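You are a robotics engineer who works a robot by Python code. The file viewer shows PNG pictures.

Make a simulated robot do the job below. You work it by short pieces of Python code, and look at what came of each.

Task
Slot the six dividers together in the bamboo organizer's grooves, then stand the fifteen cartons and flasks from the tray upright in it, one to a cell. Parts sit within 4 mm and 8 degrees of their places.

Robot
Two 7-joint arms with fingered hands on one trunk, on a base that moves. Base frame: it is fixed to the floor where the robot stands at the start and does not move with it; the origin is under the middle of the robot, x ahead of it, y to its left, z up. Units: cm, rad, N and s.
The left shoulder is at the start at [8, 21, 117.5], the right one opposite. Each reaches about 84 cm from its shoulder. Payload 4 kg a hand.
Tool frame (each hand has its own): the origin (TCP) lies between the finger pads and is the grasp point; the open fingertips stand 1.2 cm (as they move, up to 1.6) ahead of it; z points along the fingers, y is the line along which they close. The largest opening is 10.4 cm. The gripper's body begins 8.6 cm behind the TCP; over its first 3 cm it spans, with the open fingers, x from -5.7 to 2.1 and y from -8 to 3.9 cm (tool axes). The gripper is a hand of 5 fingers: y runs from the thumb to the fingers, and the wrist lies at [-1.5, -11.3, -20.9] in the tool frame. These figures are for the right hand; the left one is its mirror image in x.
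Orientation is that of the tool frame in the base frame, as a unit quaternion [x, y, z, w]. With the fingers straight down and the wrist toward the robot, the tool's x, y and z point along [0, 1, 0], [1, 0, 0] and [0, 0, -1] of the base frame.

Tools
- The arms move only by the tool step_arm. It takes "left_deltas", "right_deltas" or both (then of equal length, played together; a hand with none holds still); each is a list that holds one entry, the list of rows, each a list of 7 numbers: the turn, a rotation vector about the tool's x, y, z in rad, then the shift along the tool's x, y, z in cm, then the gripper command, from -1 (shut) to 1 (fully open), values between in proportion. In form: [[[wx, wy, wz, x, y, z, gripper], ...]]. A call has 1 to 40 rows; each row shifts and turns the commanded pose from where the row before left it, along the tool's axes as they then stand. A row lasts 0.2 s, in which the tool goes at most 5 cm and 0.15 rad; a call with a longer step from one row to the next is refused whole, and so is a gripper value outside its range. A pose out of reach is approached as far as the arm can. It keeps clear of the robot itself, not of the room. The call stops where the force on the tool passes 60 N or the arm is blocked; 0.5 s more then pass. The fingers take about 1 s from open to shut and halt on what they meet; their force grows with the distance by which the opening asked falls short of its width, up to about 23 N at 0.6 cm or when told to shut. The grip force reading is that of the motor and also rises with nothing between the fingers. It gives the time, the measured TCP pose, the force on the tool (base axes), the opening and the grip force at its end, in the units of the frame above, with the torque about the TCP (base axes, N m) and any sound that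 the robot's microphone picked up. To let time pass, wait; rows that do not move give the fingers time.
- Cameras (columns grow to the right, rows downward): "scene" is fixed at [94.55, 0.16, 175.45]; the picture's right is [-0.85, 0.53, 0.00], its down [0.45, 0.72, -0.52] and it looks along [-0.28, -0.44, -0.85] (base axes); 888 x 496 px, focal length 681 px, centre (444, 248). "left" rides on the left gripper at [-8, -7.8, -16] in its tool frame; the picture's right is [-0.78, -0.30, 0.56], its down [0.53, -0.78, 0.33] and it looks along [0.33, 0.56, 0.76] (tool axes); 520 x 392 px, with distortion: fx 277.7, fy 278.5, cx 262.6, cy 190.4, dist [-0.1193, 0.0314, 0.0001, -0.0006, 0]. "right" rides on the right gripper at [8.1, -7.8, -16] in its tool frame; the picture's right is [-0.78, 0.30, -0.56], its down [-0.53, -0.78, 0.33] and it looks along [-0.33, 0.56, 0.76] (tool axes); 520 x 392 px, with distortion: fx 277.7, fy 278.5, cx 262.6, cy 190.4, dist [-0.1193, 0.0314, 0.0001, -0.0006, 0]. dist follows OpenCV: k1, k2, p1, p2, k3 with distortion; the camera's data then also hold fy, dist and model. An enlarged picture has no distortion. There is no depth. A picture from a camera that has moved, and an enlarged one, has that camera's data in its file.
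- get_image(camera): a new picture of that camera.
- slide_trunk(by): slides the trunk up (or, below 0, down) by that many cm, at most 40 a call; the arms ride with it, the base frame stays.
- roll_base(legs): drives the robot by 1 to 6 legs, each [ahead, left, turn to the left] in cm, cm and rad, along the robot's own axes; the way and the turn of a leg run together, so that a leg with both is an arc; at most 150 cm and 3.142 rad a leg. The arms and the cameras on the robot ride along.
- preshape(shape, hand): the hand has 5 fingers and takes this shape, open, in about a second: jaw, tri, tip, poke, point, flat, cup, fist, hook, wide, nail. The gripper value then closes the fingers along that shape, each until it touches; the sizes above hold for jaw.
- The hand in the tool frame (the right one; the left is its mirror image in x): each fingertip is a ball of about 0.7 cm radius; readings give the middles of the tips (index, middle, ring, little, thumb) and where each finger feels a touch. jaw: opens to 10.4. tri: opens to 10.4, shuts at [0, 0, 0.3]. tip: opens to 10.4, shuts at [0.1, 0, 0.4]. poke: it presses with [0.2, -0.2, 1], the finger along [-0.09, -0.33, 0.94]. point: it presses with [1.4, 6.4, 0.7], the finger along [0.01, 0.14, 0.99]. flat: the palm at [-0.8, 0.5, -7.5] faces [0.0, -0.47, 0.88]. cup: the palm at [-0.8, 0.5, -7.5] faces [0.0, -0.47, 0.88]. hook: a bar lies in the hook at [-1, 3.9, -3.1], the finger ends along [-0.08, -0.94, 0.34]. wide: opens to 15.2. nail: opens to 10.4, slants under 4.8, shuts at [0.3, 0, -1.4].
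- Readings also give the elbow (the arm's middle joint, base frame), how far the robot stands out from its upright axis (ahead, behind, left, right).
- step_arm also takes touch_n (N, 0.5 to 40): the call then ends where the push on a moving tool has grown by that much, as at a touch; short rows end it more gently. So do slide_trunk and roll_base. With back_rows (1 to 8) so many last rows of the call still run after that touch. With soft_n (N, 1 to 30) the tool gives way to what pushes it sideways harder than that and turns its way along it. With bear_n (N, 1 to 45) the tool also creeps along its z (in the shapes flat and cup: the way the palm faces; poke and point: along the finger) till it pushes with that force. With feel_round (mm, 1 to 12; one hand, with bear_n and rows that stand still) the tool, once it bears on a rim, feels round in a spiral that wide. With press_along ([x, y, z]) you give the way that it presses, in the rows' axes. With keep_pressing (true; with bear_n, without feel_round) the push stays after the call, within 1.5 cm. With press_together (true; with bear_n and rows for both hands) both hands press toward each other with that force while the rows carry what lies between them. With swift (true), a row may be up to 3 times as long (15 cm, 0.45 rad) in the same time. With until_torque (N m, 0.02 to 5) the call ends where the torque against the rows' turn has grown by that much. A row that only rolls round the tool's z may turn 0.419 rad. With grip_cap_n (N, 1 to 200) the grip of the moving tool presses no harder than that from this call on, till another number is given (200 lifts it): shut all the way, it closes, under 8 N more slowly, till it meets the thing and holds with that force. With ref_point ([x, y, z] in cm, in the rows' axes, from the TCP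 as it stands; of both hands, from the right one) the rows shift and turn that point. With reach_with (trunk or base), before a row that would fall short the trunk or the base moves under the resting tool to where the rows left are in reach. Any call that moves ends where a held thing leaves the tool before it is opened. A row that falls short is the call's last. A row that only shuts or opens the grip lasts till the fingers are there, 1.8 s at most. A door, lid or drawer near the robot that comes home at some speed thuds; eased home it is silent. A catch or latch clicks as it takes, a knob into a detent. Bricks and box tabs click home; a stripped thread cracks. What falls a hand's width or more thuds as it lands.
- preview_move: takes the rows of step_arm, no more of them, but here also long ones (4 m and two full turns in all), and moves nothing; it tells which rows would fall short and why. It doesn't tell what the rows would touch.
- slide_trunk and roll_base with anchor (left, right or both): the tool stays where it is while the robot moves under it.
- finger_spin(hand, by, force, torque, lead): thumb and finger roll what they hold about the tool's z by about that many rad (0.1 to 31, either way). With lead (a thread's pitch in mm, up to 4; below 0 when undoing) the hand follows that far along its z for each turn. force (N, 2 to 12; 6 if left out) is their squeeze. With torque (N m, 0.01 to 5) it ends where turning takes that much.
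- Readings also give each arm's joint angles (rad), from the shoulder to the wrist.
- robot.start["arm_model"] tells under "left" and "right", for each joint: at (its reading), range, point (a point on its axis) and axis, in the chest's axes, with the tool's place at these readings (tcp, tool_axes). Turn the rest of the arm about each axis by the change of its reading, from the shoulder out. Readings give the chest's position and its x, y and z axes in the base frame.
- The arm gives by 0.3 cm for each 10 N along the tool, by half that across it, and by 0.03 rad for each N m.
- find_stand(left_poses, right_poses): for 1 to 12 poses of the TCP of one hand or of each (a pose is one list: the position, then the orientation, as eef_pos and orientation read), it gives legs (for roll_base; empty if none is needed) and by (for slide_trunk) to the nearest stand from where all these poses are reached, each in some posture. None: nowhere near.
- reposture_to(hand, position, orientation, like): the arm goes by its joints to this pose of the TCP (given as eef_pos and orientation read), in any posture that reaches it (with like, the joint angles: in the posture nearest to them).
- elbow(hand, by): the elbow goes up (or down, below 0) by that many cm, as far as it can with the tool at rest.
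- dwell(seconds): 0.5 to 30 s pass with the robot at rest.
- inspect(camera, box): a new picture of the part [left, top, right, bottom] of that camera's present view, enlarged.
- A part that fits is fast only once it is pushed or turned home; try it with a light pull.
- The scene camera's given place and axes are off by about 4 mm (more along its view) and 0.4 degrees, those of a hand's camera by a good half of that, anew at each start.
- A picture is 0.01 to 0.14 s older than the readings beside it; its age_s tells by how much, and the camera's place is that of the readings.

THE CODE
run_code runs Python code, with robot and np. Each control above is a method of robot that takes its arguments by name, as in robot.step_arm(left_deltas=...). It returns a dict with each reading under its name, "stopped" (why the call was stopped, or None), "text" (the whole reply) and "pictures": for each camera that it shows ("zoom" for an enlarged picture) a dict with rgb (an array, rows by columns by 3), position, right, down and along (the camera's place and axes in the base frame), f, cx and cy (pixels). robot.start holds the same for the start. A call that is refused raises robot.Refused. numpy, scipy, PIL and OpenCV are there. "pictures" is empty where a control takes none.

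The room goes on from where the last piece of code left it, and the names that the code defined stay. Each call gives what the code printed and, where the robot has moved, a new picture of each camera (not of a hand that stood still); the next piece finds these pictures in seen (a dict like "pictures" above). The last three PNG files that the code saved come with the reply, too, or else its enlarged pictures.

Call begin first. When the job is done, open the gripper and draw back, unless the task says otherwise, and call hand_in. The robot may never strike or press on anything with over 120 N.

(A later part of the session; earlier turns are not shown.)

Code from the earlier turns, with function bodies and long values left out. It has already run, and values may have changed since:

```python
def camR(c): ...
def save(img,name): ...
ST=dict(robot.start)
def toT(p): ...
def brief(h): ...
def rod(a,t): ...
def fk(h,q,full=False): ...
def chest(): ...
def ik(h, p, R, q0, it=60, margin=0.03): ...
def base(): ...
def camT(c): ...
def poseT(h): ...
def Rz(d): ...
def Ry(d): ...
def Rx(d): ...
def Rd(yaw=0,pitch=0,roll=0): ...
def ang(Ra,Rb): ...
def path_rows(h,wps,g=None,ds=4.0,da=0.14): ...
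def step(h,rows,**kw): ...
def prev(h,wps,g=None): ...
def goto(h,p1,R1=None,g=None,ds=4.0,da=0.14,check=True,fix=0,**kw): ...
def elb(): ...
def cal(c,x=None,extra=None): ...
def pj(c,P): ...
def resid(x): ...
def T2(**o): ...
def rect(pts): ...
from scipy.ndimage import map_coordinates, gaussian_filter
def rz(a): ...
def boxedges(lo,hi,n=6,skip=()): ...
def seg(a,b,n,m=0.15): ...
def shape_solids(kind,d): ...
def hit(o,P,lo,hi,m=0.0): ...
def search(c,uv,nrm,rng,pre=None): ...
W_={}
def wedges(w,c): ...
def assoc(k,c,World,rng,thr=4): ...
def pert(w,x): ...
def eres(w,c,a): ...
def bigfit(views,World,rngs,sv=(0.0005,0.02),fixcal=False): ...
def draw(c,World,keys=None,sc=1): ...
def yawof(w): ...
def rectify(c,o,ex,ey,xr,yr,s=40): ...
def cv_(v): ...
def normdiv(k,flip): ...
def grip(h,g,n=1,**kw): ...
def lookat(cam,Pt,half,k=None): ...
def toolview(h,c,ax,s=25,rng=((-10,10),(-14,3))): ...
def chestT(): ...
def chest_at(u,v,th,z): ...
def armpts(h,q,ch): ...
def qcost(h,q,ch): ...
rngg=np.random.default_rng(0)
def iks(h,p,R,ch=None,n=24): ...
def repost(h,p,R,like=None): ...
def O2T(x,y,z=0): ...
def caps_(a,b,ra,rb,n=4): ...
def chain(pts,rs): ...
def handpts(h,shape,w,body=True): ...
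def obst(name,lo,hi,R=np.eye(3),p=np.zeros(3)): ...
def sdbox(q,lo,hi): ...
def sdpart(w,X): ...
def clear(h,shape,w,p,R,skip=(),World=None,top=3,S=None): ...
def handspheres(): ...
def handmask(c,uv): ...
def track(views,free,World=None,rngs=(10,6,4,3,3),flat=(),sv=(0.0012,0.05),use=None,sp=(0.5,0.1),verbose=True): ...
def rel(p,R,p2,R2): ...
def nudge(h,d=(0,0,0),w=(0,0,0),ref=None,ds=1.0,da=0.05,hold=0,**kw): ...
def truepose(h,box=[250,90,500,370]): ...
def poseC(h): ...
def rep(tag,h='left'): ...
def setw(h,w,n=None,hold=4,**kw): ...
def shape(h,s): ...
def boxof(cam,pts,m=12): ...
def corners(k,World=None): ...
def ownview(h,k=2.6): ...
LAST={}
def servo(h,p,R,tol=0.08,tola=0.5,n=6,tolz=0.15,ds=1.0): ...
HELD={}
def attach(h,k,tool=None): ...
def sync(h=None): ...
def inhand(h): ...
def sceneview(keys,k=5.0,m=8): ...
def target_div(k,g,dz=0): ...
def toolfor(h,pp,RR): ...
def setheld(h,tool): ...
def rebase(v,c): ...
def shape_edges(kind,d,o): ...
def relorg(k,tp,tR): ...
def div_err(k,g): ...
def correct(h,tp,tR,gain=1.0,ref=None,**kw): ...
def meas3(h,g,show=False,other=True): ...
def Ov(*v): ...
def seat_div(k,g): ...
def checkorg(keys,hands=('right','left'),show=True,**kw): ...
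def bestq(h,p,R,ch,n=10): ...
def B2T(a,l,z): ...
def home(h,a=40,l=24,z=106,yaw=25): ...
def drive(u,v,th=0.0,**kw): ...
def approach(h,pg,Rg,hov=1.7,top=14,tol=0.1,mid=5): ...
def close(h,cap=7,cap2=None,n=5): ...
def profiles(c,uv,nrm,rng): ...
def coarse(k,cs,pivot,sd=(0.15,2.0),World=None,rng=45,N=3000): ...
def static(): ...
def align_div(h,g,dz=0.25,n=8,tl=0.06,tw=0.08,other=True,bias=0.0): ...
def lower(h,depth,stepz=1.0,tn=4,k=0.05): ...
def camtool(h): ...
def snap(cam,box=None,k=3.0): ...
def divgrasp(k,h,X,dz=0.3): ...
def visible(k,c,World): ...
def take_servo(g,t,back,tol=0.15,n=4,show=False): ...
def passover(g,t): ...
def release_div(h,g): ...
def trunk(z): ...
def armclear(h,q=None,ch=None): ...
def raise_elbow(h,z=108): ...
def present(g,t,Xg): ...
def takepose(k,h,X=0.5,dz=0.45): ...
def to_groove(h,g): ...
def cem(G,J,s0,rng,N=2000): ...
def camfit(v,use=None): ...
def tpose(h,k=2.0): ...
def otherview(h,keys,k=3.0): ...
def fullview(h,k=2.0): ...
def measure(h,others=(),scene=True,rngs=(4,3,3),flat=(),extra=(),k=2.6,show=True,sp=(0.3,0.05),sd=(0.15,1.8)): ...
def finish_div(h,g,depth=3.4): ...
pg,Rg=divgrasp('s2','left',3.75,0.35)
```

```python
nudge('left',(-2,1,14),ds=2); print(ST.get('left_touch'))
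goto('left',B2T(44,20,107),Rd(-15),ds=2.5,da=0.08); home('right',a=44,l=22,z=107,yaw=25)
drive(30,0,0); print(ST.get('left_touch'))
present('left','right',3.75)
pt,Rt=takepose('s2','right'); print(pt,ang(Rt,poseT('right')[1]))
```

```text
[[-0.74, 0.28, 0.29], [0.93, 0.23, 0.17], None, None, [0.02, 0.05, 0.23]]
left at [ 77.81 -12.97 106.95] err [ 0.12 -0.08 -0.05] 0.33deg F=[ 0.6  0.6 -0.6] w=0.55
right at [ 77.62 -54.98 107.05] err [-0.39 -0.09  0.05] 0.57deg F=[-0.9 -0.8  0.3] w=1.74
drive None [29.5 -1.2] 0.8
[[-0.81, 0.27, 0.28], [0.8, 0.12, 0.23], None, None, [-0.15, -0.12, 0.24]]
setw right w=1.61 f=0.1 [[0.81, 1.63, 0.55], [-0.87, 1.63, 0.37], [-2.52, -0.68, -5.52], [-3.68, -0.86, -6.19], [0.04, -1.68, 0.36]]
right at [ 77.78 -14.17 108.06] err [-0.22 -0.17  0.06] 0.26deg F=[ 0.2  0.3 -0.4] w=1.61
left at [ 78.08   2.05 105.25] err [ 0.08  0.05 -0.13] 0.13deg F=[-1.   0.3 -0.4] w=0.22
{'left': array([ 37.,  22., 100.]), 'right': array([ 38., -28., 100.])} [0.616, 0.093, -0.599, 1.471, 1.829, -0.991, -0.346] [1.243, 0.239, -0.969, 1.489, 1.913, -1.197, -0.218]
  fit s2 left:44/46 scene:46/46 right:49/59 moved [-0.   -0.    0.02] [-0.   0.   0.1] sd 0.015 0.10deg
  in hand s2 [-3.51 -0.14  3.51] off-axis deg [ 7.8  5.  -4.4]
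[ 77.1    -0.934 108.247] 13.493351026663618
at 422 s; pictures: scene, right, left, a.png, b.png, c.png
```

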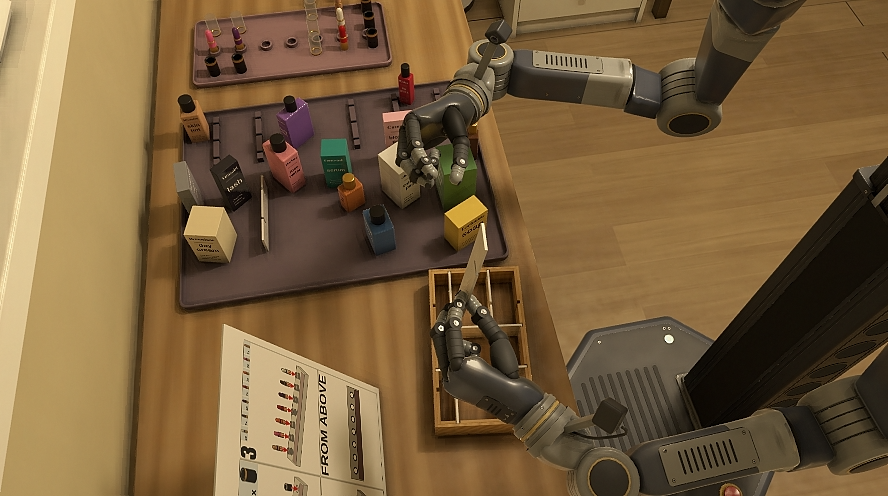

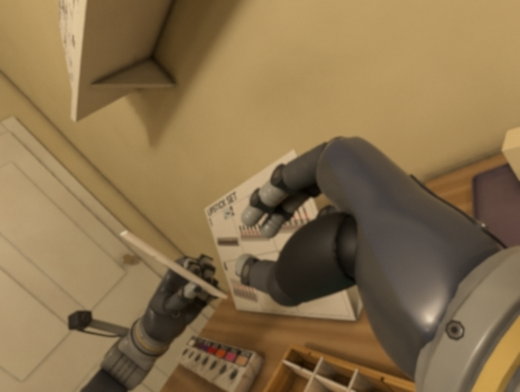

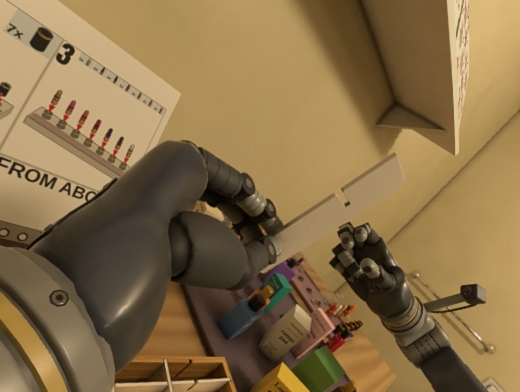

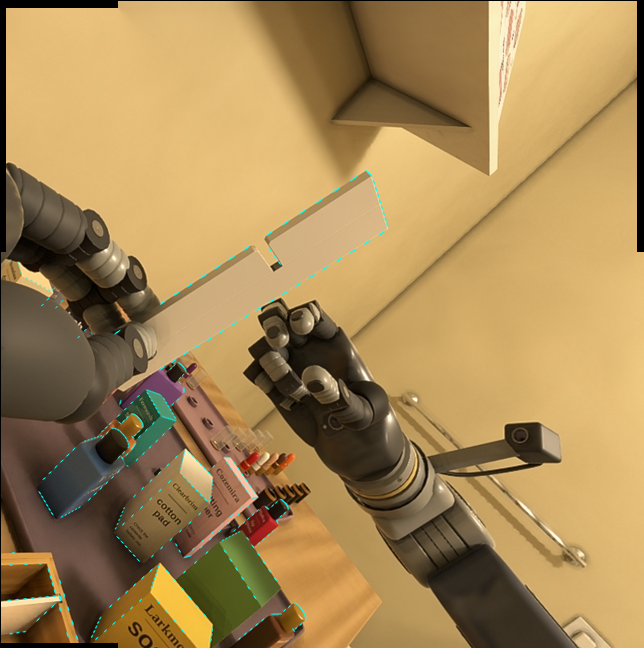

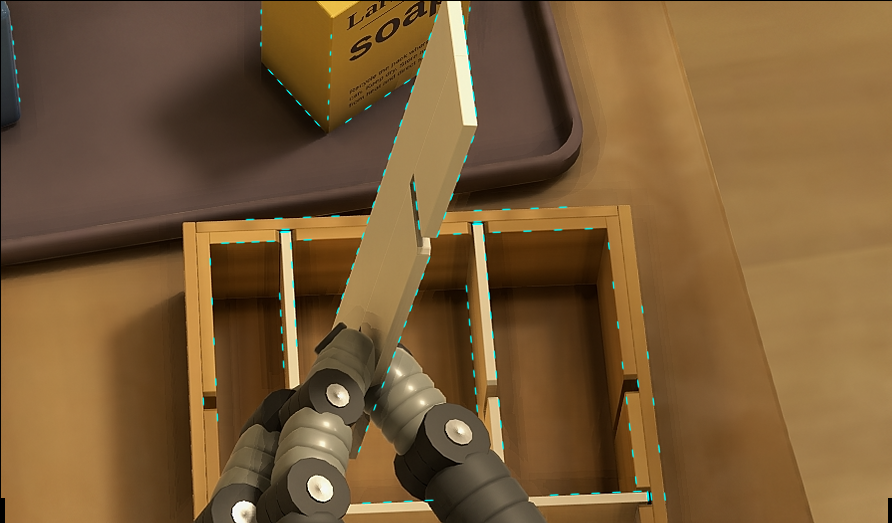

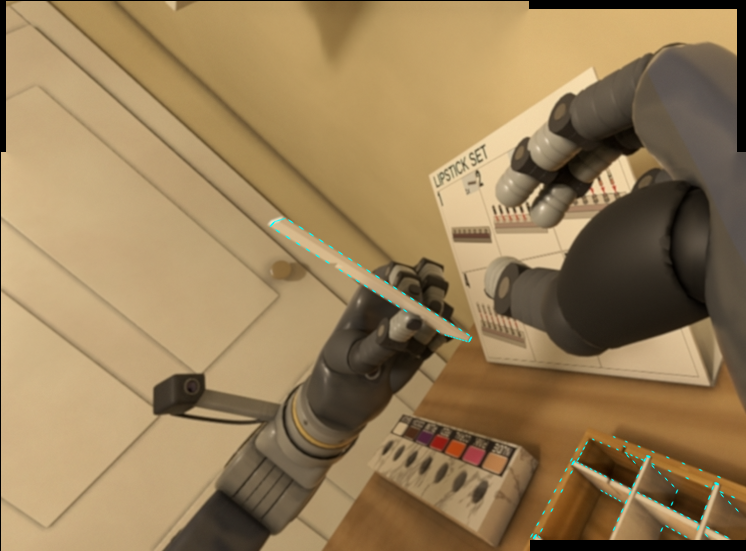

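```python
goto('right',pt-3.3*Rt[:,2],Rt,ds=2)
take_servo('left','right',2.0,tol=0.25)
dl=take_servo('left','right',0.0,tol=0.1)
assert abs(dl[1])<0.25 and abs(dl[2])<0.3
cs=passover('left','right')
to_groove('right',3)
```

```text
right at [ 76.57  -3.98 107.54] err [ 0.06  0.17 -0.29] 0.21deg F=[-0.   0.6  0.2] w=1.61
  fit s2 left:46/47 scene:45/47 right:31/41 moved [-0.01  0.01  0.04] [ 0.   0.1 -0.1] sd 0.015 0.11deg
  in hand s2 [-3.38  0.05  3.66] off-axis deg [ 7.9  6.8 -7. ]
  taker err (tool axes) [-0.04 -0.2  -1.11] 3.4
  fit s2 left:44/45 scene:46/48 right:29/32 moved [-0.   -0.01 -0.  ] [-0.1  0.   0. ] sd 0.015 0.12deg
  in hand s2 [-3.38  0.04  3.66] off-axis deg [ 7.9  6.8 -7.1]
  taker err (tool axes) [ 0.    0.04 -0.08] 0.4
  fit s2 left:44/45 scene:46/48 right:31/32 moved [-0.01 -0.02 -0.01] [-0.1 -0.   0. ] sd 0.015 0.12deg
  in hand s2 [-3.38  0.04  3.65] off-axis deg [ 7.9  6.8 -7. ]
  taker err (tool axes) [ 0.    0.03 -2.1 ] 0.4
  fit s2 left:37/45 scene:48/49 right:15/29 moved [ 0.01 -0.01  0.01] [-0.  -0.   0.2] sd 0.016 0.10deg
  in hand s2 [-3.45 -0.44  3.53] off-axis deg [12.6  5.3 -3.4]
  taker err (tool axes) [-0.15  0.55  0.05] 6.3
  fit s2 left:40/46 scene:50/51 right:18/19 moved [-0.01 -0.01 -0.01] [ 0.3 -0.  -0. ] sd 0.016 0.09deg
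  in hand s2 [-3.52 -0.47  3.39] off-axis deg [ 8.1  3.2 -0.2]
  taker err (tool axes) [-0.26  0.14 -0.31] 6.1
  fit s2 left:36/45 scene:42/43 right:16/29 moved [-0.01 -0.02 -0.02] [-0.  -0.1  0.1] sd 0.016 0.10deg
  in hand s2 [-3.51 -0.3   3.41] off-axis deg [ 7.3  3.4 -2.2]
  taker err (tool axes) [ 0.11 -0.13  0.14] 2.2
  fit s2 left:36/46 scene:44/47 right:25/28 moved [-0.01 -0.03 -0.02] [-0.2  0.1  0. ] sd 0.016 0.10deg
  in hand s2 [-3.5  -0.28  3.41] off-axis deg [ 7.3  3.3 -2.7]
  taker err (tool axes) [ 0.12 -0.16  0.01] 1.1
closed right w=0.00 f=8.7 touch [[0.87, -0.03, 0.45], [-0.84, 0.11, 0.27], None, None, [0.04, -0.26, 0.38]] F [0.15, 0.24, -0.08]
setw left w=1.92 f=0.1 [[-0.82, 1.74, 0.43], [0.82, 1.69, 0.42], [2.48, -0.73, -5.59], [3.57, -0.77, -6.22], [0.01, -1.88, 0.32]]
0.0 [[0.9, -0.07, 0.45], [-0.76, 0.19, 0.3], None, None, [0.03, -0.32, 0.27]]
  fit s2 right:36/38 scene:59/59 left:58/64 moved [0.01 0.02 0.02] [-0.2  0.2 -0. ] sd 0.013 0.08deg
  in hand s2 [ 0.38  0.05 -0.43] off-axis deg [ 6.9 -0.6 -3.8]
left at [ 71.77  22.32 102.86] err [-0.23  0.32 -0.14] 0.32deg F=[0.2 0.5 0. ] w=1.92
right at [75.92  5.14 99.76] err [-0.03 -0.06  0.27] 0.30deg F=[ 0.7  0.2 -0.5] w=0.00
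{'left': array([ 42.,  32., 102.]), 'right': array([ 60., -35., 115.])} [0.464, 1.07, -1.419, 1.525, 1.372, -0.979, -0.436] (20.1, 'green') (24.1, 'table')
  fit s2 right:33/37 scene:39/40 left:31/34 moved [0.02 0.01 0.  ] [0.1 0.2 0.2] sd 0.009 0.10deg
  fit org right:49/54 scene:93/94 left:141/146 moved [ 0. -0.  0.] [ 0.  0. -0.] sd 0.003 0.02deg
  in hand s2 [ 0.3  -0.08 -0.61] off-axis deg [ 5.4  1.1 -5.9]
  ends [[0.01, -0.27, 2.11], [-0.01, 0.17, 1.75]] rot [1.43 1.64 1.95]
at 448 s; pictures: scene, right, left, a.png, b.png, c.png
```

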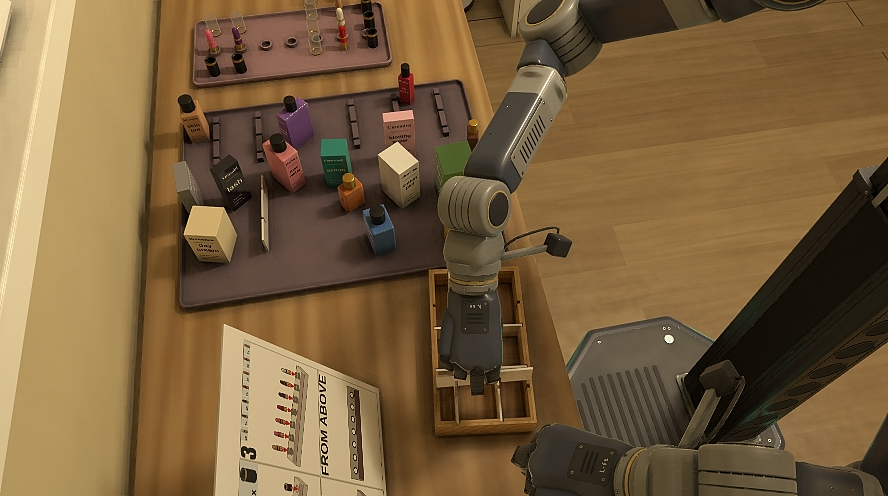

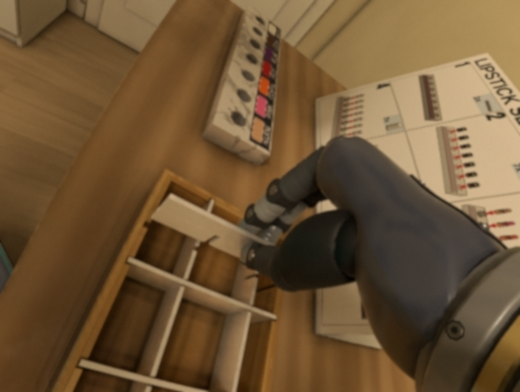

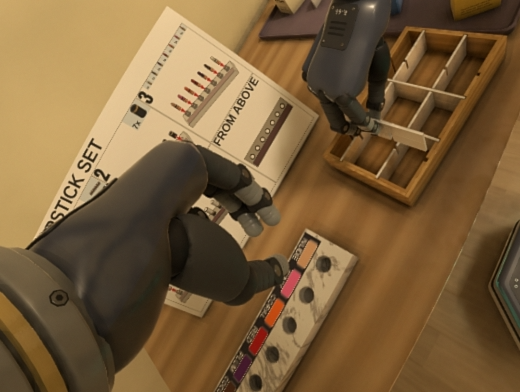

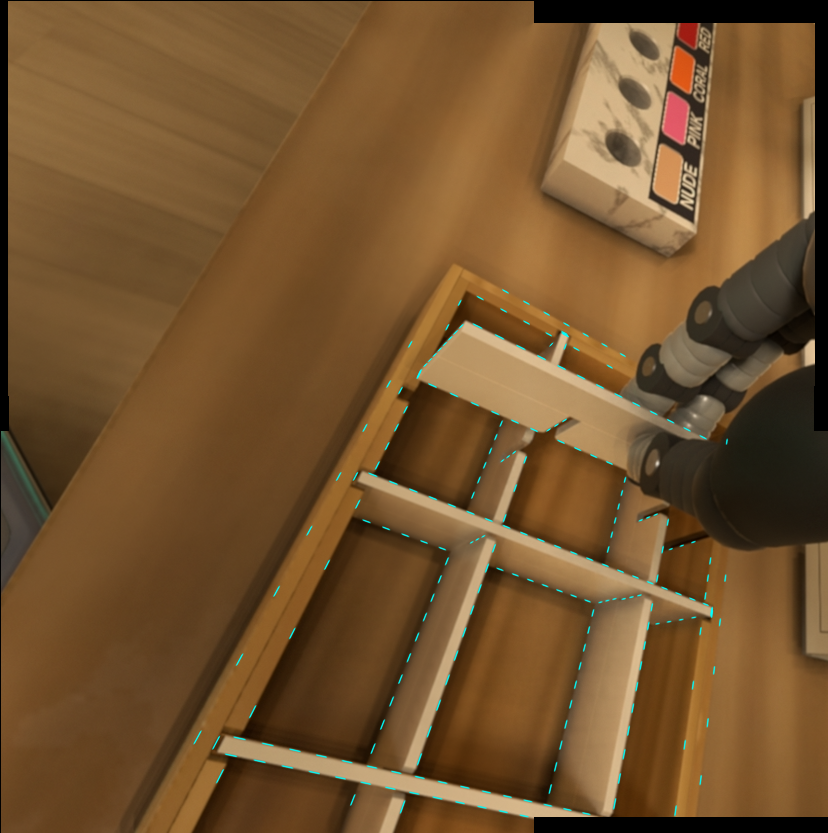

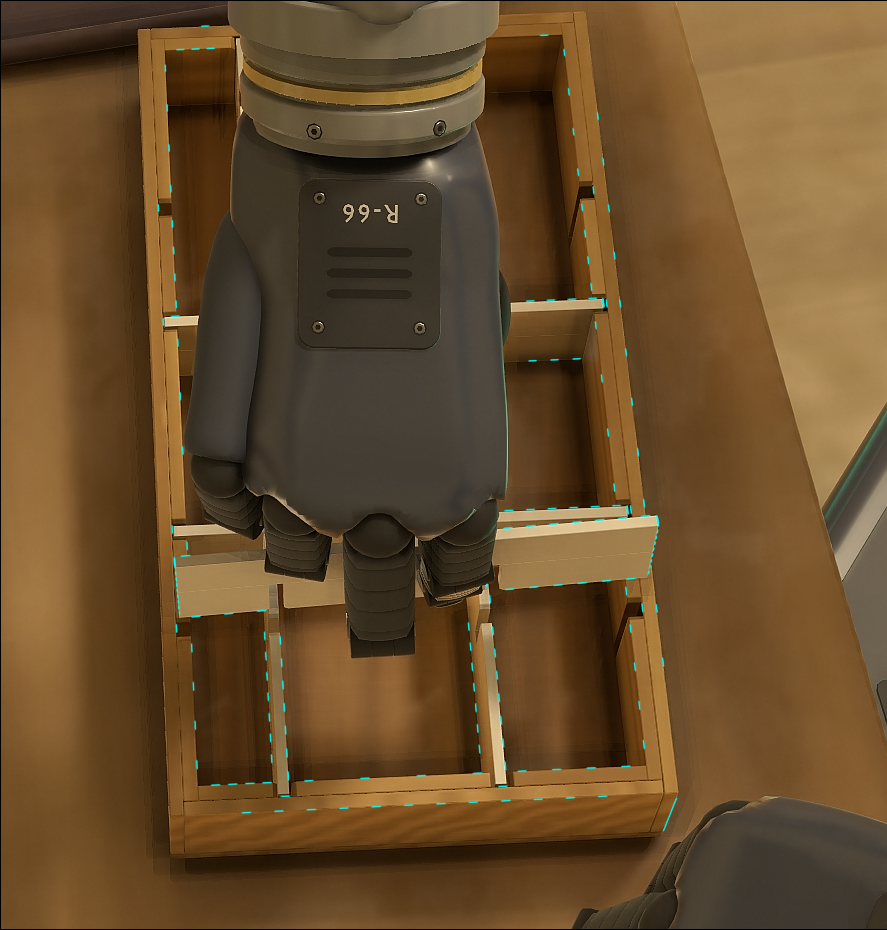

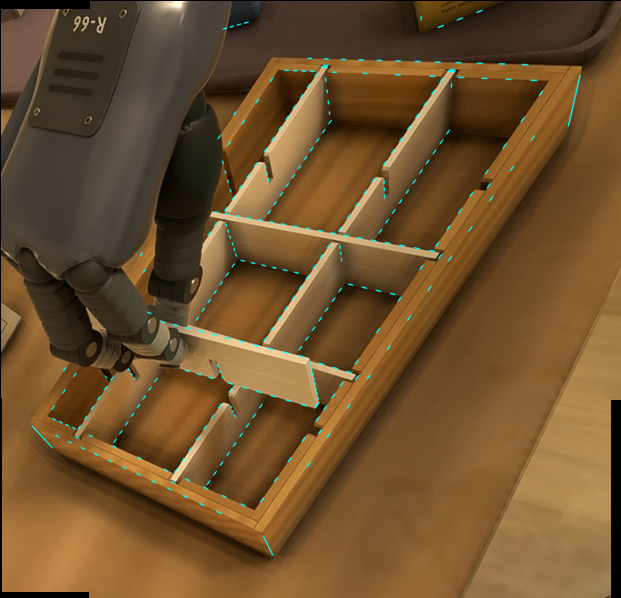

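```python
ok=align_div('right',3,dz=0.3); print(ok)
if ok:
    nudge('right',(0,0,-0.7),ds=0.14,hold=2); print(toT(ST['right_mean force'])); E,a=meas3('right',3,show=True)
    if E[:,2].max()<-0.15: finish_div('right',3,depth=3.25)
```

```text
ends [[0.01, -0.27, 2.11], [-0.01, 0.17, 1.75]] rot [1.43 1.64 1.95]
  fit s2 right:33/37 scene:37/38 left:33/33 moved [-0.    0.01 -0.01] [-0.2 -0.1  0. ] sd 0.009 0.11deg
  fit org right:49/51 scene:90/92 left:132/136 moved [-0. -0. -0.] [0. 0. 0.] sd 0.003 0.02deg
  in hand s2 [ 0.31 -0.08 -0.64] off-axis deg [ 5.6  1.  -5.8]
  ends [[0.07, -0.11, 0.39], [0.07, -0.07, 0.42]] rot [-0.32 -0.12  0.2 ]
  fit s2 right:37/38 scene:38/38 left:33/33 moved [ 0.01  0.02 -0.02] [-0.3  0.1 -0. ] sd 0.009 0.11deg
  fit org right:42/46 scene:91/93 left:129/134 moved [ 0. -0.  0.] [0. 0. 0.] sd 0.003 0.02deg
  in hand s2 [ 0.32 -0.07 -0.67] off-axis deg [ 6.6  1.  -6. ]
  ends [[-0.02, -0.15, 0.41], [-0.02, -0.06, 0.41]] rot [-0.86 -0.01  0.37]
  fit s2 right:36/39 scene:37/37 left:34/34 moved [0.   0.01 0.  ] [ 0.  -0.   0.1] sd 0.008 0.10deg
  fit org right:45/47 scene:90/93 left:130/134 moved [-0.  0.  0.] [0. 0. 0.] sd 0.003 0.02deg
  in hand s2 [ 0.32 -0.07 -0.67] off-axis deg [ 6.6  0.9 -6. ]
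  ends [[0.01, -0.06, 0.35], [0.01, -0.02, 0.36]] rot [-0.67 -0.08  0.17]
True
[-0.167  0.04  -0.13 ]
  fit s2 right:31/33 scene:36/36 left:29/29 moved [-0.01  0.01 -0.01] [-0.2 -0.  -0. ] sd 0.009 0.11deg
  fit org right:43/46 scene:95/99 left:127/131 moved [0. 0. 0.] [ 0.  0. -0.] sd 0.003 0.02deg
  in hand s2 [ 0.31 -0.08 -0.68] off-axis deg [ 6.6  1.  -6.1]
  ends [[-0.05, 0.02, -0.31], [-0.05, -0.0, -0.31]] rot [-0.34 -0.02 -0.08]
  ends [[-0.05, 0.02, -0.31], [-0.05, -0.0, -0.31]] rot [-0.34 -0.02 -0.08]
   lower 0.55 [ 0.9  0.1 -0. ] [ 1.2 -1.3  0.7]
   lower 1.1 [ 0.1 -0.2  0.1] [-0.7 -0.5  0.2]
   lower 1.19 [-0.4 -0.3  0.2] [ 0.7  0.1 -0.7]
  fit s2 right:26/27 scene:28/28 left:23/24 moved [-0.01  0.    0.02] [-0.1 -0.2  0. ] sd 0.010 0.15deg
  fit org right:40/44 scene:91/96 left:125/129 moved [-0. -0.  0.] [0. 0. 0.] sd 0.003 0.02deg
  in hand s2 [ 0.3  -0.11 -0.64] off-axis deg [ 5.1  0.7 -5.9]
  ends [[0.08, 0.06, -1.59], [0.08, 0.0, -1.52]] rot [ 1.15 -0.31 -0.26]
   lower 0.5 [-0.  -0.5 -0.1] [-0.3 -0.4  0.2]
   lower 1.0 [-1.6  0.  -0.4] [-1.2 -0.5 -0.9]
  fit s2 right:23/23 scene:21/21 left:17/17 moved [-0.    0.    0.01] [-0.  -0.   0.1] sd 0.010 0.15deg
  fit org right:40/44 scene:90/94 left:123/127 moved [-0. -0.  0.] [ 0.  0. -0.] sd 0.003 0.02deg
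  in hand s2 [ 0.32 -0.11 -0.65] off-axis deg [ 5.3  1.1 -5.9]
  ends [[0.08, 0.06, -2.65], [0.08, 0.02, -2.68]] rot [ 0.91  0.15 -0.15]
   lower 0.5 [0.4 0.9 0.3] [ 0.7  1.  -0.5]
   lower 0.58 [-0.1  0.4  0.3] [-0.3 -0.2 -0.3]
  fit s2 right:21/22 scene:20/20 left:20/20 moved [ 0.01  0.01 -0.03] [-0.2  0.3 -0. ] sd 0.011 0.15deg
  fit org right:37/40 scene:96/100 left:122/126 moved [0. 0. 0.] [ 0.  0. -0.] sd 0.003 0.02deg
  in hand s2 [ 0.31 -0.08 -0.64] off-axis deg [ 5.5  0.7 -6. ]
  ends [[-0.01, 0.06, -3.22], [-0.01, 0.04, -3.16]] rot [ 0.66 -0.28 -0.1 ]
setw right w=1.28 f=0.1 [[0.98, 1.14, 0.39], [-0.8, 1.29, 0.39], [-2.46, -0.65, -5.46], [-3.61, -0.79, -6.2], [-0.03, -1.37, 0.21]]
  fit org scene:98/99 right:78/86 left:164/172 moved [ 0.    0.01 -0.  ] [ 0.  0. -0.] sd 0.003 0.02deg
  fit s1 scene:36/36 right:38/38 left:37/37 moved [ 0.01  0.01 -0.02] [-0.1  0.  -0.1] sd 0.011 0.13deg
  fit s2 scene:40/40 right:38/38 left:34/34 moved [0.09 0.03 0.04] [-0.1 -0.   0.1] sd 0.011 0.13deg
  fit s4 scene:10/10 right:37/37 left:37/37 moved [ 0.01 -0.01 -0.04] [ 0.1 -0.  -0.1] sd 0.014 0.15deg
  fit l1 scene:16/16 right:47/47 left:67/67 moved [0. 0. 0.] [-0.  0. -0.] sd 0.013 0.11deg
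  fit l2 scene:25/25 right:46/48 left:66/66 moved [-0.   -0.01  0.01] [ 0.1 -0.  -0. ] sd 0.013 0.09deg
  ends [[0.09, 0.02, -3.57], [0.09, 0.04, -3.56]] rot [-0.11 -0.02  0.07]
at 467 s; pictures: scene, right, a.png, b.png, c.png
```

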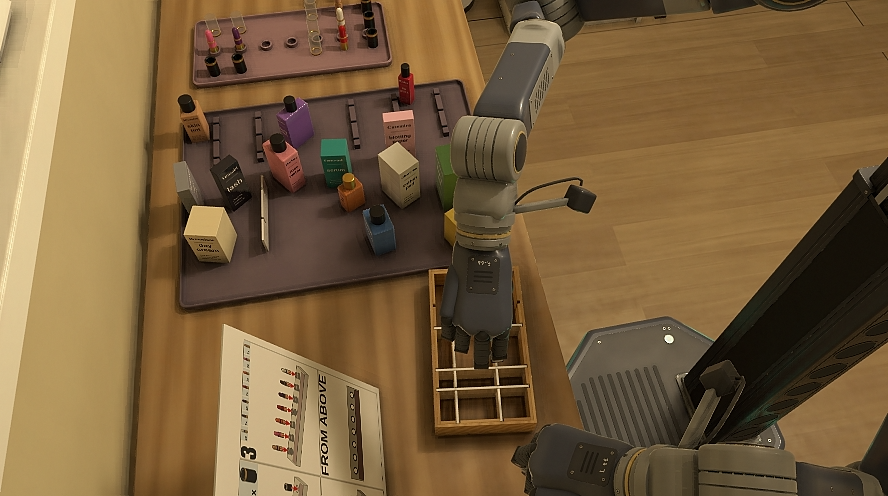

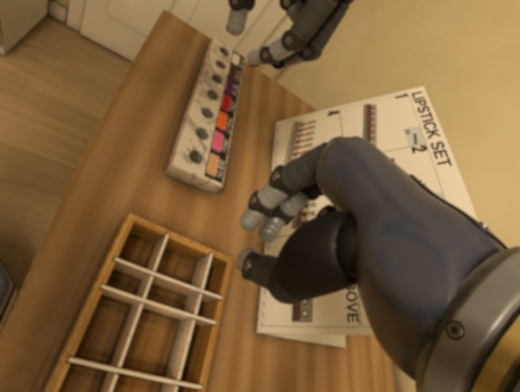

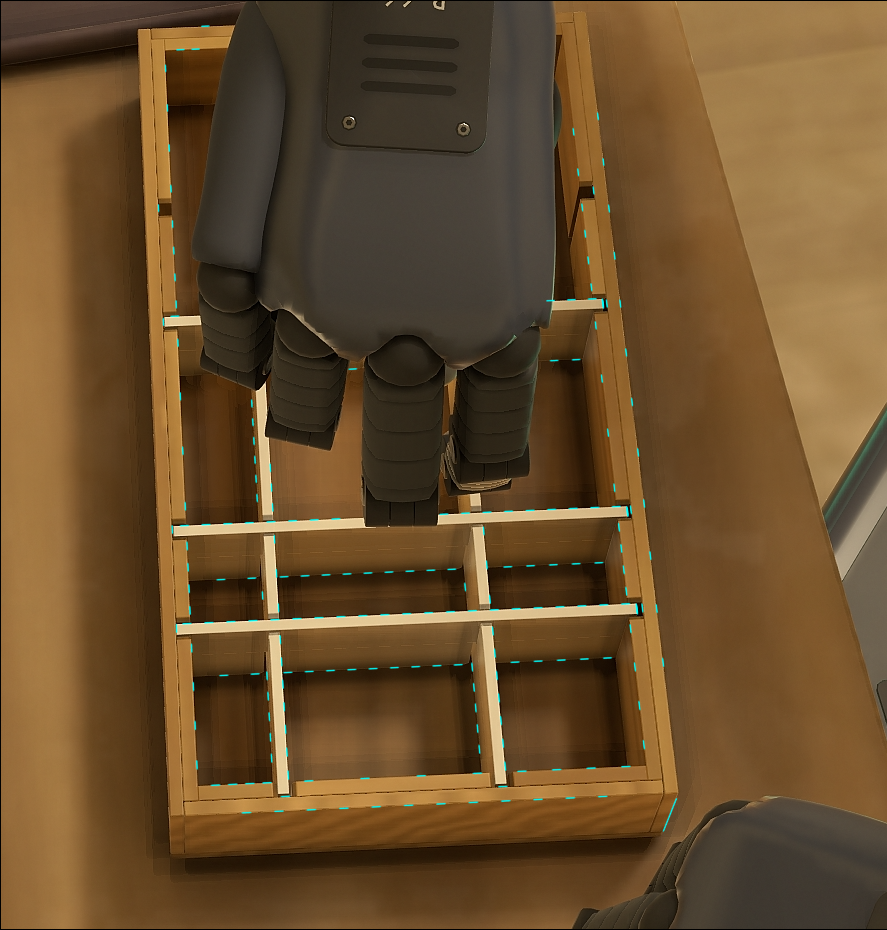

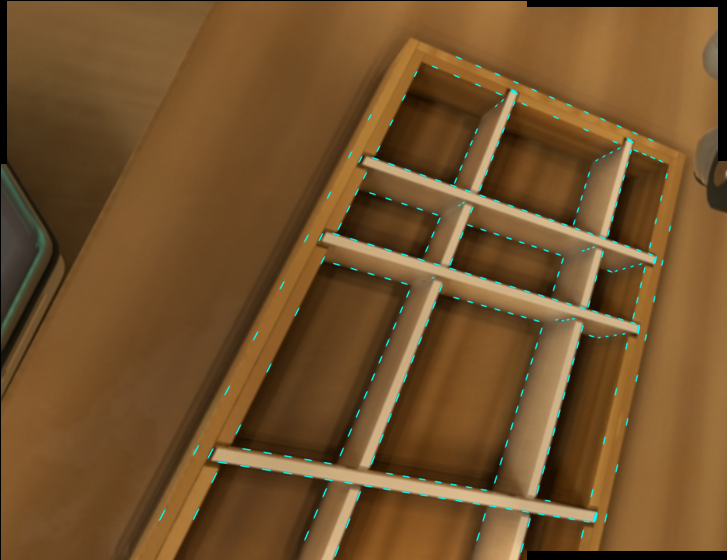

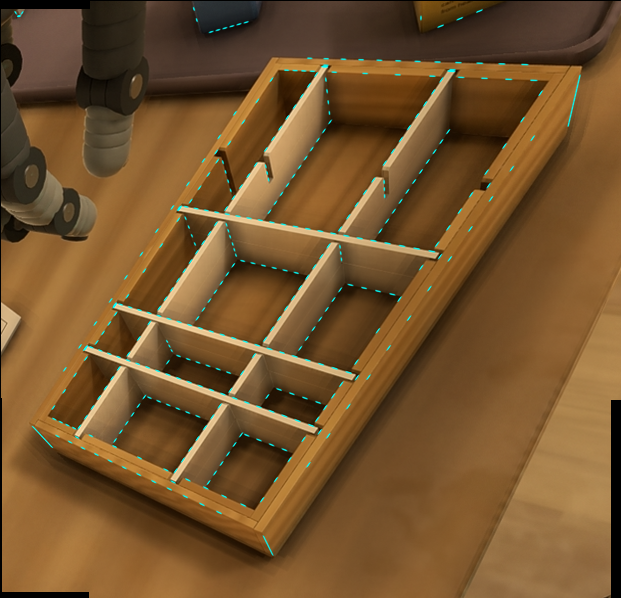

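```python
res=[]
for X in np.arange(-5.2,1,0.2):
    if min(abs(X+s-(-2.15)) for s in (-0.87,0,0.87))<0.3: continue
    for pitch in (0,4,8):
        for roll in (-12,-6,0,6,12):
            p,R=divgrasp('s3','right',X,0.35); R=R@Rx(-pitch)@Ry(roll)
            c=clear('right','tri',1.3,p,R,skip=['s3'],top=2); res.append((c[0][0],round(X,1),pitch,roll,c))
for pt_ in (0,4,8):
    for r in sorted([r for r in res if r[2]==pt_],reverse=True)[:5]: print(r)
for r in sorted([r for r in res if r[3]==0],reverse=True)[:8]: print(r)
```

```text
(0.8, np.float64(-0.8), 0, -12, [(0.8, 'cream'), (0.81, 'black')])
(0.66, np.float64(-0.6), 0, -12, [(0.66, 'black'), (0.99, 'cream')])
(0.54, np.float64(-1.6), 0, -6, [(0.54, 'cream'), (0.9, 'black')])
(0.51, np.float64(-0.4), 0, -12, [(0.51, 'black'), (0.97, 'cream')])
(0.46, np.float64(-1.8), 0, 0, [(0.46, 'black'), (0.72, 'cream')])
(0.99, np.float64(-0.8), 4, -12, [(0.99, 'cream'), (1.06, 'black')])
(0.91, np.float64(-0.6), 4, -12, [(0.91, 'black'), (1.17, 'cream')])
(0.77, np.float64(-1.8), 4, 0, [(0.77, 'black'), (0.79, 'cream')])
(0.76, np.float64(-0.4), 4, -12, [(0.76, 'black'), (1.3, 'cream')])
(0.66, np.float64(-1.6), 4, -6, [(0.66, 'cream'), (1.2, 'black')])
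(1.17, np.float64(-0.8), 8, -12, [(1.17, 'cream'), (1.31, 'black')])
(1.16, np.float64(-0.6), 8, -12, [(1.16, 'black'), (1.34, 'cream')])
(1.01, np.float64(-0.4), 8, -12, [(1.01, 'black'), (1.51, 'cream')])
(0.94, np.float64(-1.6), 8, 0, [(0.94, 'black'), (1.08, 'cream')])
(0.9, np.float64(-1.8), 8, 0, [(0.9, 'cream'), (1.1, 'black')])
(0.94, np.float64(-1.6), 8, 0, [(0.94, 'black'), (1.08, 'cream')])
(0.9, np.float64(-1.8), 8, 0, [(0.9, 'cream'), (1.1, 'black')])
(0.77, np.float64(-1.8), 4, 0, [(0.77, 'black'), (0.79, 'cream')])
(0.62, np.float64(-1.6), 4, 0, [(0.62, 'black'), (0.98, 'cream')])
(0.46, np.float64(-1.8), 0, 0, [(0.46, 'black'), (0.72, 'cream')])
(0.38, np.float64(-5.2), 8, 0, [(0.38, 'cream'), (2.19, 'table')])
(0.36, np.float64(-0.8), 8, 0, [(0.36, 'black'), (1.65, 'cream')])
(0.34, np.float64(-5.0), 8, 0, [(0.34, 'cream'), (2.19, 'table')])
at 467 s; pictures: none, as the robot has not moved
```

```python
pg,Rg=divgrasp('s3','right',-1.68,0.35); Rg=Rg@Rx(-6)@Ry(-2)
print([clear('right','tri',1.3,pg+[0,0,z],Rg,skip=['s3'],top=1) for z in (0,1,2,3,4,6,8)])
nudge('right',(0,0,7),ds=3); home('right',a=46,l=18,z=107,yaw=15); home('left',a=40,l=24,z=107,yaw=25)
drive(33,-18,12); setw('right',1.3)
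print(prev('right',[(pg+[0,0,14],Rg),(pg,Rg)]))
goto('right',pg+[0,0,15],Rg,ds=3); print(elb(),armclear('right')); raise_elbow('right',110)
approach('right',pg,Rg,top=0,mid=7,tol=0.09); print(armclear('right'))
save(draw(LAST['right'],W_),'a.png')
```

```text
[[(0.85, 'cream')], [(0.85, 'cream')], [(1.05, 'cream')], [(1.35, 'cream')], [(1.64, 'cream')], [(2.56, 'cream')], [(3.72, 'black')]]
right at [ 75.24 -18.38 106.81] err [-0.45  0.15 -0.19] 0.16deg F=[-0.4  0.1 -0.3] w=1.28
left at [ 69.29  23.44 106.92] err [ 0.17  0.06 -0.08] 0.27deg F=[ 0.1 -0.4 -0.7] w=1.92
drive None [ 33.1 -17.4] 12.2
setw right w=1.43 f=0.1 [[0.92, 1.37, 0.45], [-0.77, 1.33, 0.38], [-2.46, -0.65, -5.46], [-3.61, -0.79, -6.2], [0.01, -1.47, 0.27]]
every row is in reach
right at [104.56 -29.39  98.94] err [ 0.01 -0.09  0.12] 0.34deg F=[ 0.1 -0.1 -0.6] w=1.43
{'left': array([ 40.,  18., 103.]), 'right': array([ 69., -50., 117.])} (14.3, 'shelf')
servo right 2 err [0.04 0.03 0.07] [ 0.19  0.05 -0.25]
at grasp [ 0.065  0.023 -0.039] [ 0.12 -0.02 -0.35] [0.01, 0.47, -0.56] [[0.92, 1.37, 0.45], [-0.77, 1.33, 0.38], [-2.46, -0.65, -5.46], [-3.61, -0.79, -6.2], [0.01, -1.47, 0.27]] {'left': array([ 40.,  18., 103.]), 'right': array([ 67., -46., 111.])}
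(9.64, 'white')
at 484 s; pictures: scene, right, left, a.png
```

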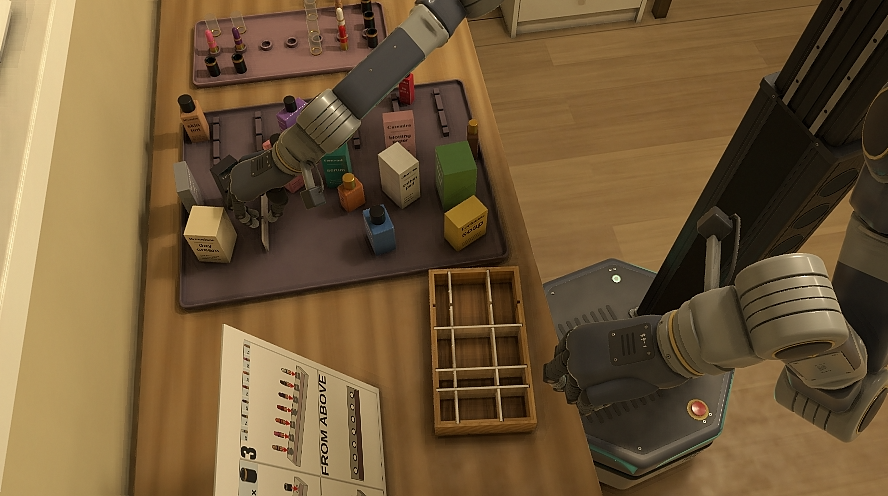

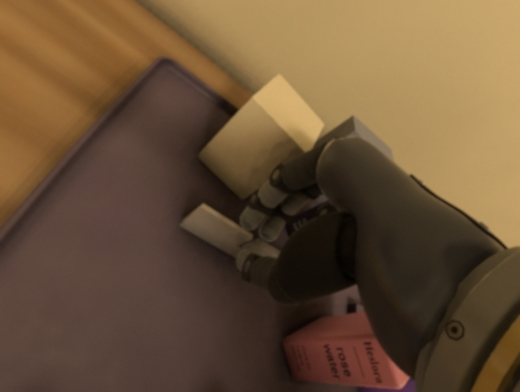

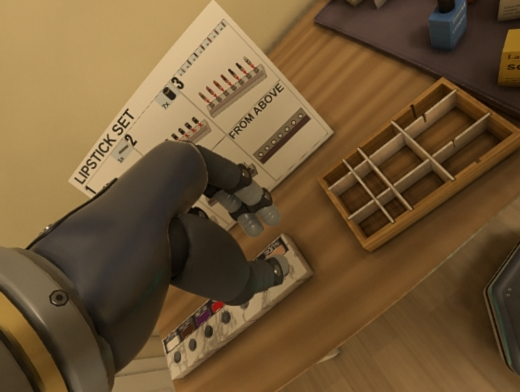

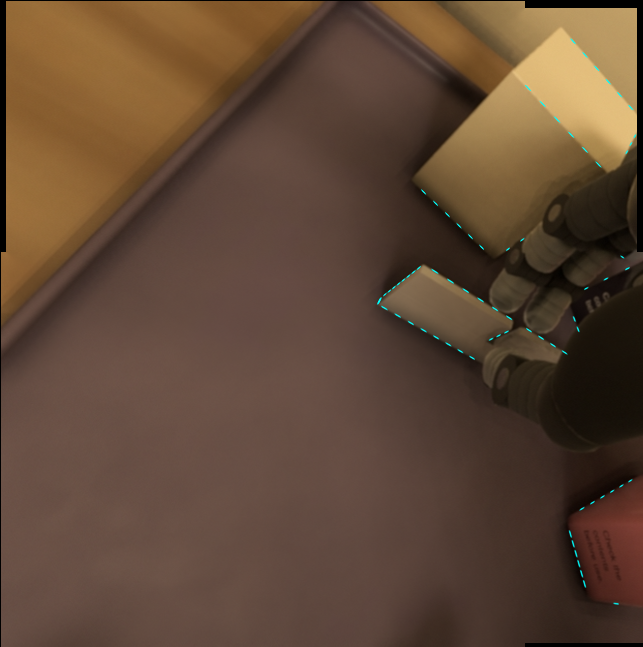

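```python
close('right',6,9)
attach('right','s3',tpose('right'))
cs=measure('right',sd=(0.15,2.5),show=False)
nudge('right',(0,0.2,1.5),ds=0.3); nudge('right',(-0.5,1.2,4),ds=0.6,hold=2)
cs=measure('right',others=['rose','black','cream'],flat=['rose','black','cream'],sd=(0.15,2.5))
```

```text
closed right w=0.00 f=9.2 touch [[0.84, 0.02, 0.38], [-0.93, 0.01, 0.32], None, None, [-0.08, -0.25, 0.3]] F [0.18, -0.11, 0.55]
  fit s3 right:27/31 scene:33/33 moved [-0.   -0.    0.03] [-0.2  0.   0. ] sd 0.024 0.23deg
  in hand s3 [-1.63 -0.5   3.22] off-axis deg [5.2 1.6 1.6]
  fit s3 right:28/28 scene:35/35 moved [ 0.    0.   -0.02] [ 0.1 -0.  -0. ] sd 0.030 0.27deg
  fit rose right:20/20 scene:11/11 moved [0.01 0.01 0.  ] [ 0.  -0.   0.2] sd 0.010 0.22deg
  fit black right:2/2 scene:27/31 moved [ 0.01  0.01 -0.  ] [-0.   0.  -0.8] sd 0.011 0.34deg
  fit cream right:22/23 scene:52/54 moved [ 0.   -0.01 -0.  ] [0.  0.  0.1] sd 0.006 0.13deg
  in hand s3 [-1.53 -0.41  3.32] off-axis deg [ 5.7  4.2 -1.6]
at 491 s; pictures: scene, right, a.png, b.png
```

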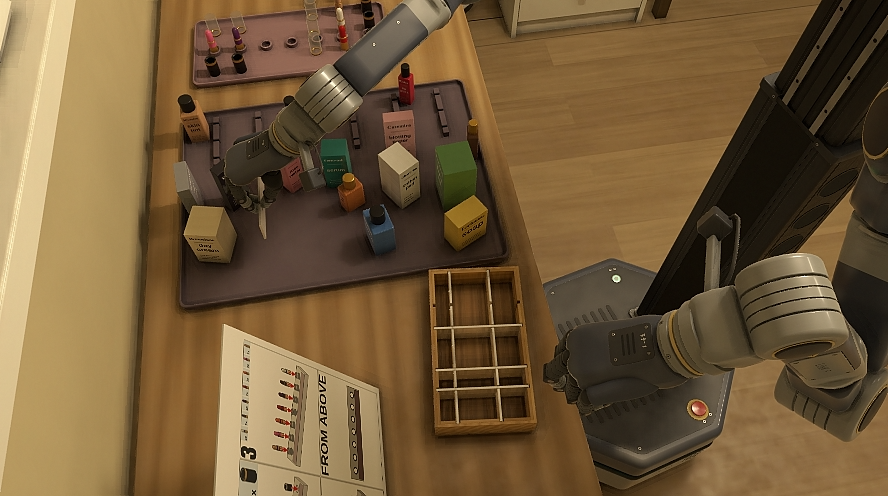

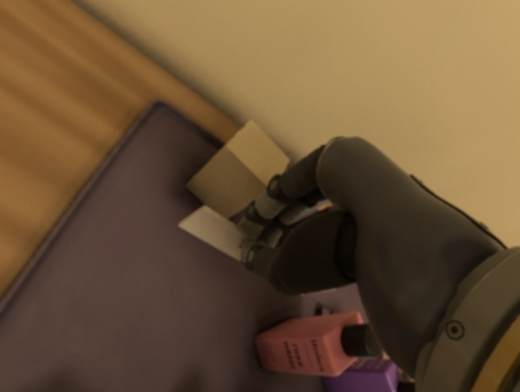

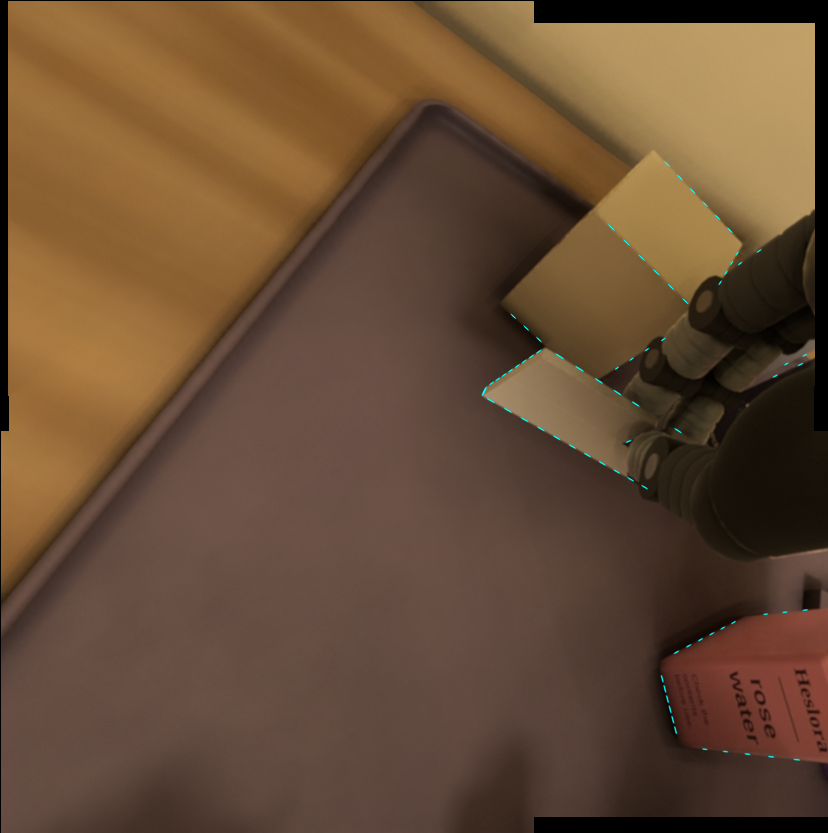

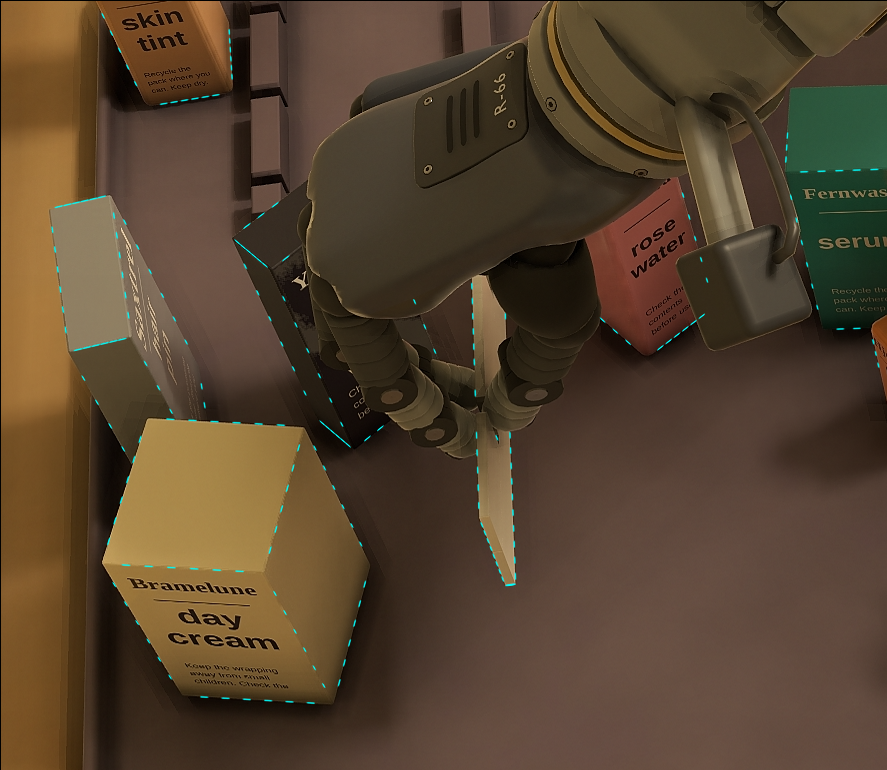

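```python
nudge('right',(-1,2,14),ds=2); goto('right',B2T(46,-20,107),Rd(30),ds=2.5,da=0.08); print(ST.get('right_touch'))
drive(30,0,0)
present('right','left',-1.6)
pt,Rt=takepose('s3','left'); print(pt,ang(Rt,poseT('left')[1]))
goto('left',pt-3.3*Rt[:,2],Rt,ds=2)
take_servo('right','left',2.0,tol=0.25)
dl=take_servo('right','left',0.0,tol=0.1)
assert abs(dl[1])<0.25 and abs(dl[2])<0.3
cs=passover('right','left')
```

```text
right at [ 82.35 -27.41 106.71] err [ 0.09 -0.2  -0.29] 0.26deg F=[-0.5  0.3  0.4] w=0.00
[[0.86, 0.0, 0.29], [-0.87, -0.02, 0.42], None, None, [-0.05, -0.29, 0.31]]
drive None [29.6  0.4] -0.1
setw left w=1.76 f=0.2 [[-0.87, 1.64, 0.36], [0.84, 1.65, 0.43], [2.48, -0.73, -5.59], [3.57, -0.77, -6.22], [0.02, -1.58, 0.22]]
left at [ 78.03  13.89 107.93] err [ 0.03 -0.11 -0.07] 0.36deg F=[-0.5  0.2  0.4] w=1.75
right at [ 78.08  -1.86 109.25] err [0.08 0.14 0.13] 0.50deg F=[ 0.1 -0.1 -1. ] w=0.00
{'left': array([39., 24., 99.]), 'right': array([ 38., -26., 100.])} [0.791, 0.173, -0.424, 1.485, 1.778, -1.304, -0.18] [1.178, 0.201, -1.267, 1.616, 1.874, -0.831, -0.209]
  fit s3 right:27/31 scene:57/58 left:57/62 moved [0.   0.02 0.04] [0. 0. 0.] sd 0.013 0.08deg
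  in hand s3 [-1.7  -0.47  3.53] off-axis deg [5.5 1.2 3.7]
[ 78.242   1.152 106.995] 10.457647159049113
left at [ 77.79   4.44 106.97] err [0.1  0.04 0.03] 0.50deg F=[-0.1  0.4 -0.2] w=1.75
  fit s3 right:29/31 scene:44/45 left:26/27 moved [-0.   -0.02 -0.02] [-0.5 -0.   0.1] sd 0.015 0.10deg
  in hand s3 [-1.66 -0.43  3.52] off-axis deg [5.4 2.2 1.5]
  taker err (tool axes) [-0.25  0.14 -1.44] 2.1
  fit s3 right:31/33 scene:41/43 left:22/22 moved [ 0.01 -0.01 -0.04] [-0.2  0.  -0.1] sd 0.018 0.10deg
  in hand s3 [-1.79 -0.46  3.45] off-axis deg [5.8 2.4 1.2]
  taker err (tool axes) [-0.17  0.02 -0.12] 0.4
  fit s3 right:32/34 scene:39/41 left:21/22 moved [ 0.01  0.01 -0.04] [0.  0.1 0. ] sd 0.019 0.10deg
  in hand s3 [-1.79 -0.45  3.45] off-axis deg [5.7 2.4 1.2]
  taker err (tool axes) [-0.17  0.02 -2.11] 0.4
  fit s3 right:30/31 scene:38/38 left:15/18 moved [ 0.01  0.02 -0.  ] [ 0.2  0.2 -0.1] sd 0.019 0.12deg
  in hand s3 [-1.83 -0.5   3.42] off-axis deg [6.  0.7 2.6]
  taker err (tool axes) [-0.09  0.1   0.03] 2.1
  fit s3 right:31/33 scene:36/37 left:16/19 moved [ 0.02  0.01 -0.04] [ 0.2 -0.1  0.1] sd 0.020 0.11deg
  in hand s3 [-1.83 -0.5   3.41] off-axis deg [6.1 0.7 2.6]
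  taker err (tool axes) [-0.07 -0.06 -0.14] 0.5
closed left w=0.00 f=8.9 touch [[-1.07, 0.2, 0.33], [0.8, 0.27, 0.26], None, None, [-0.07, -0.07, 0.31]] F [0.69, 0.06, 0.2]
setw right w=1.87 f=0.1 [[0.93, 1.67, 0.33], [-0.92, 1.74, 0.4], [-2.55, -0.66, -5.43], [-3.57, -0.84, -6.17], [-0.11, -1.78, 0.29]]
0.0 [[-0.81, 0.08, 0.42], [0.89, 0.22, 0.36], None, None, [0.05, -0.13, 0.36]]
  fit s3 left:23/26 scene:45/45 right:48/56 moved [-0.01 -0.    0.03] [ 0.2  0.  -0. ] sd 0.013 0.10deg
  in hand s3 [-0.73  0.13 -0.55] off-axis deg [ 2.1 -0.6 -0.7]
at 519 s; pictures: scene, right, left, a.png, b.png, c.png
```

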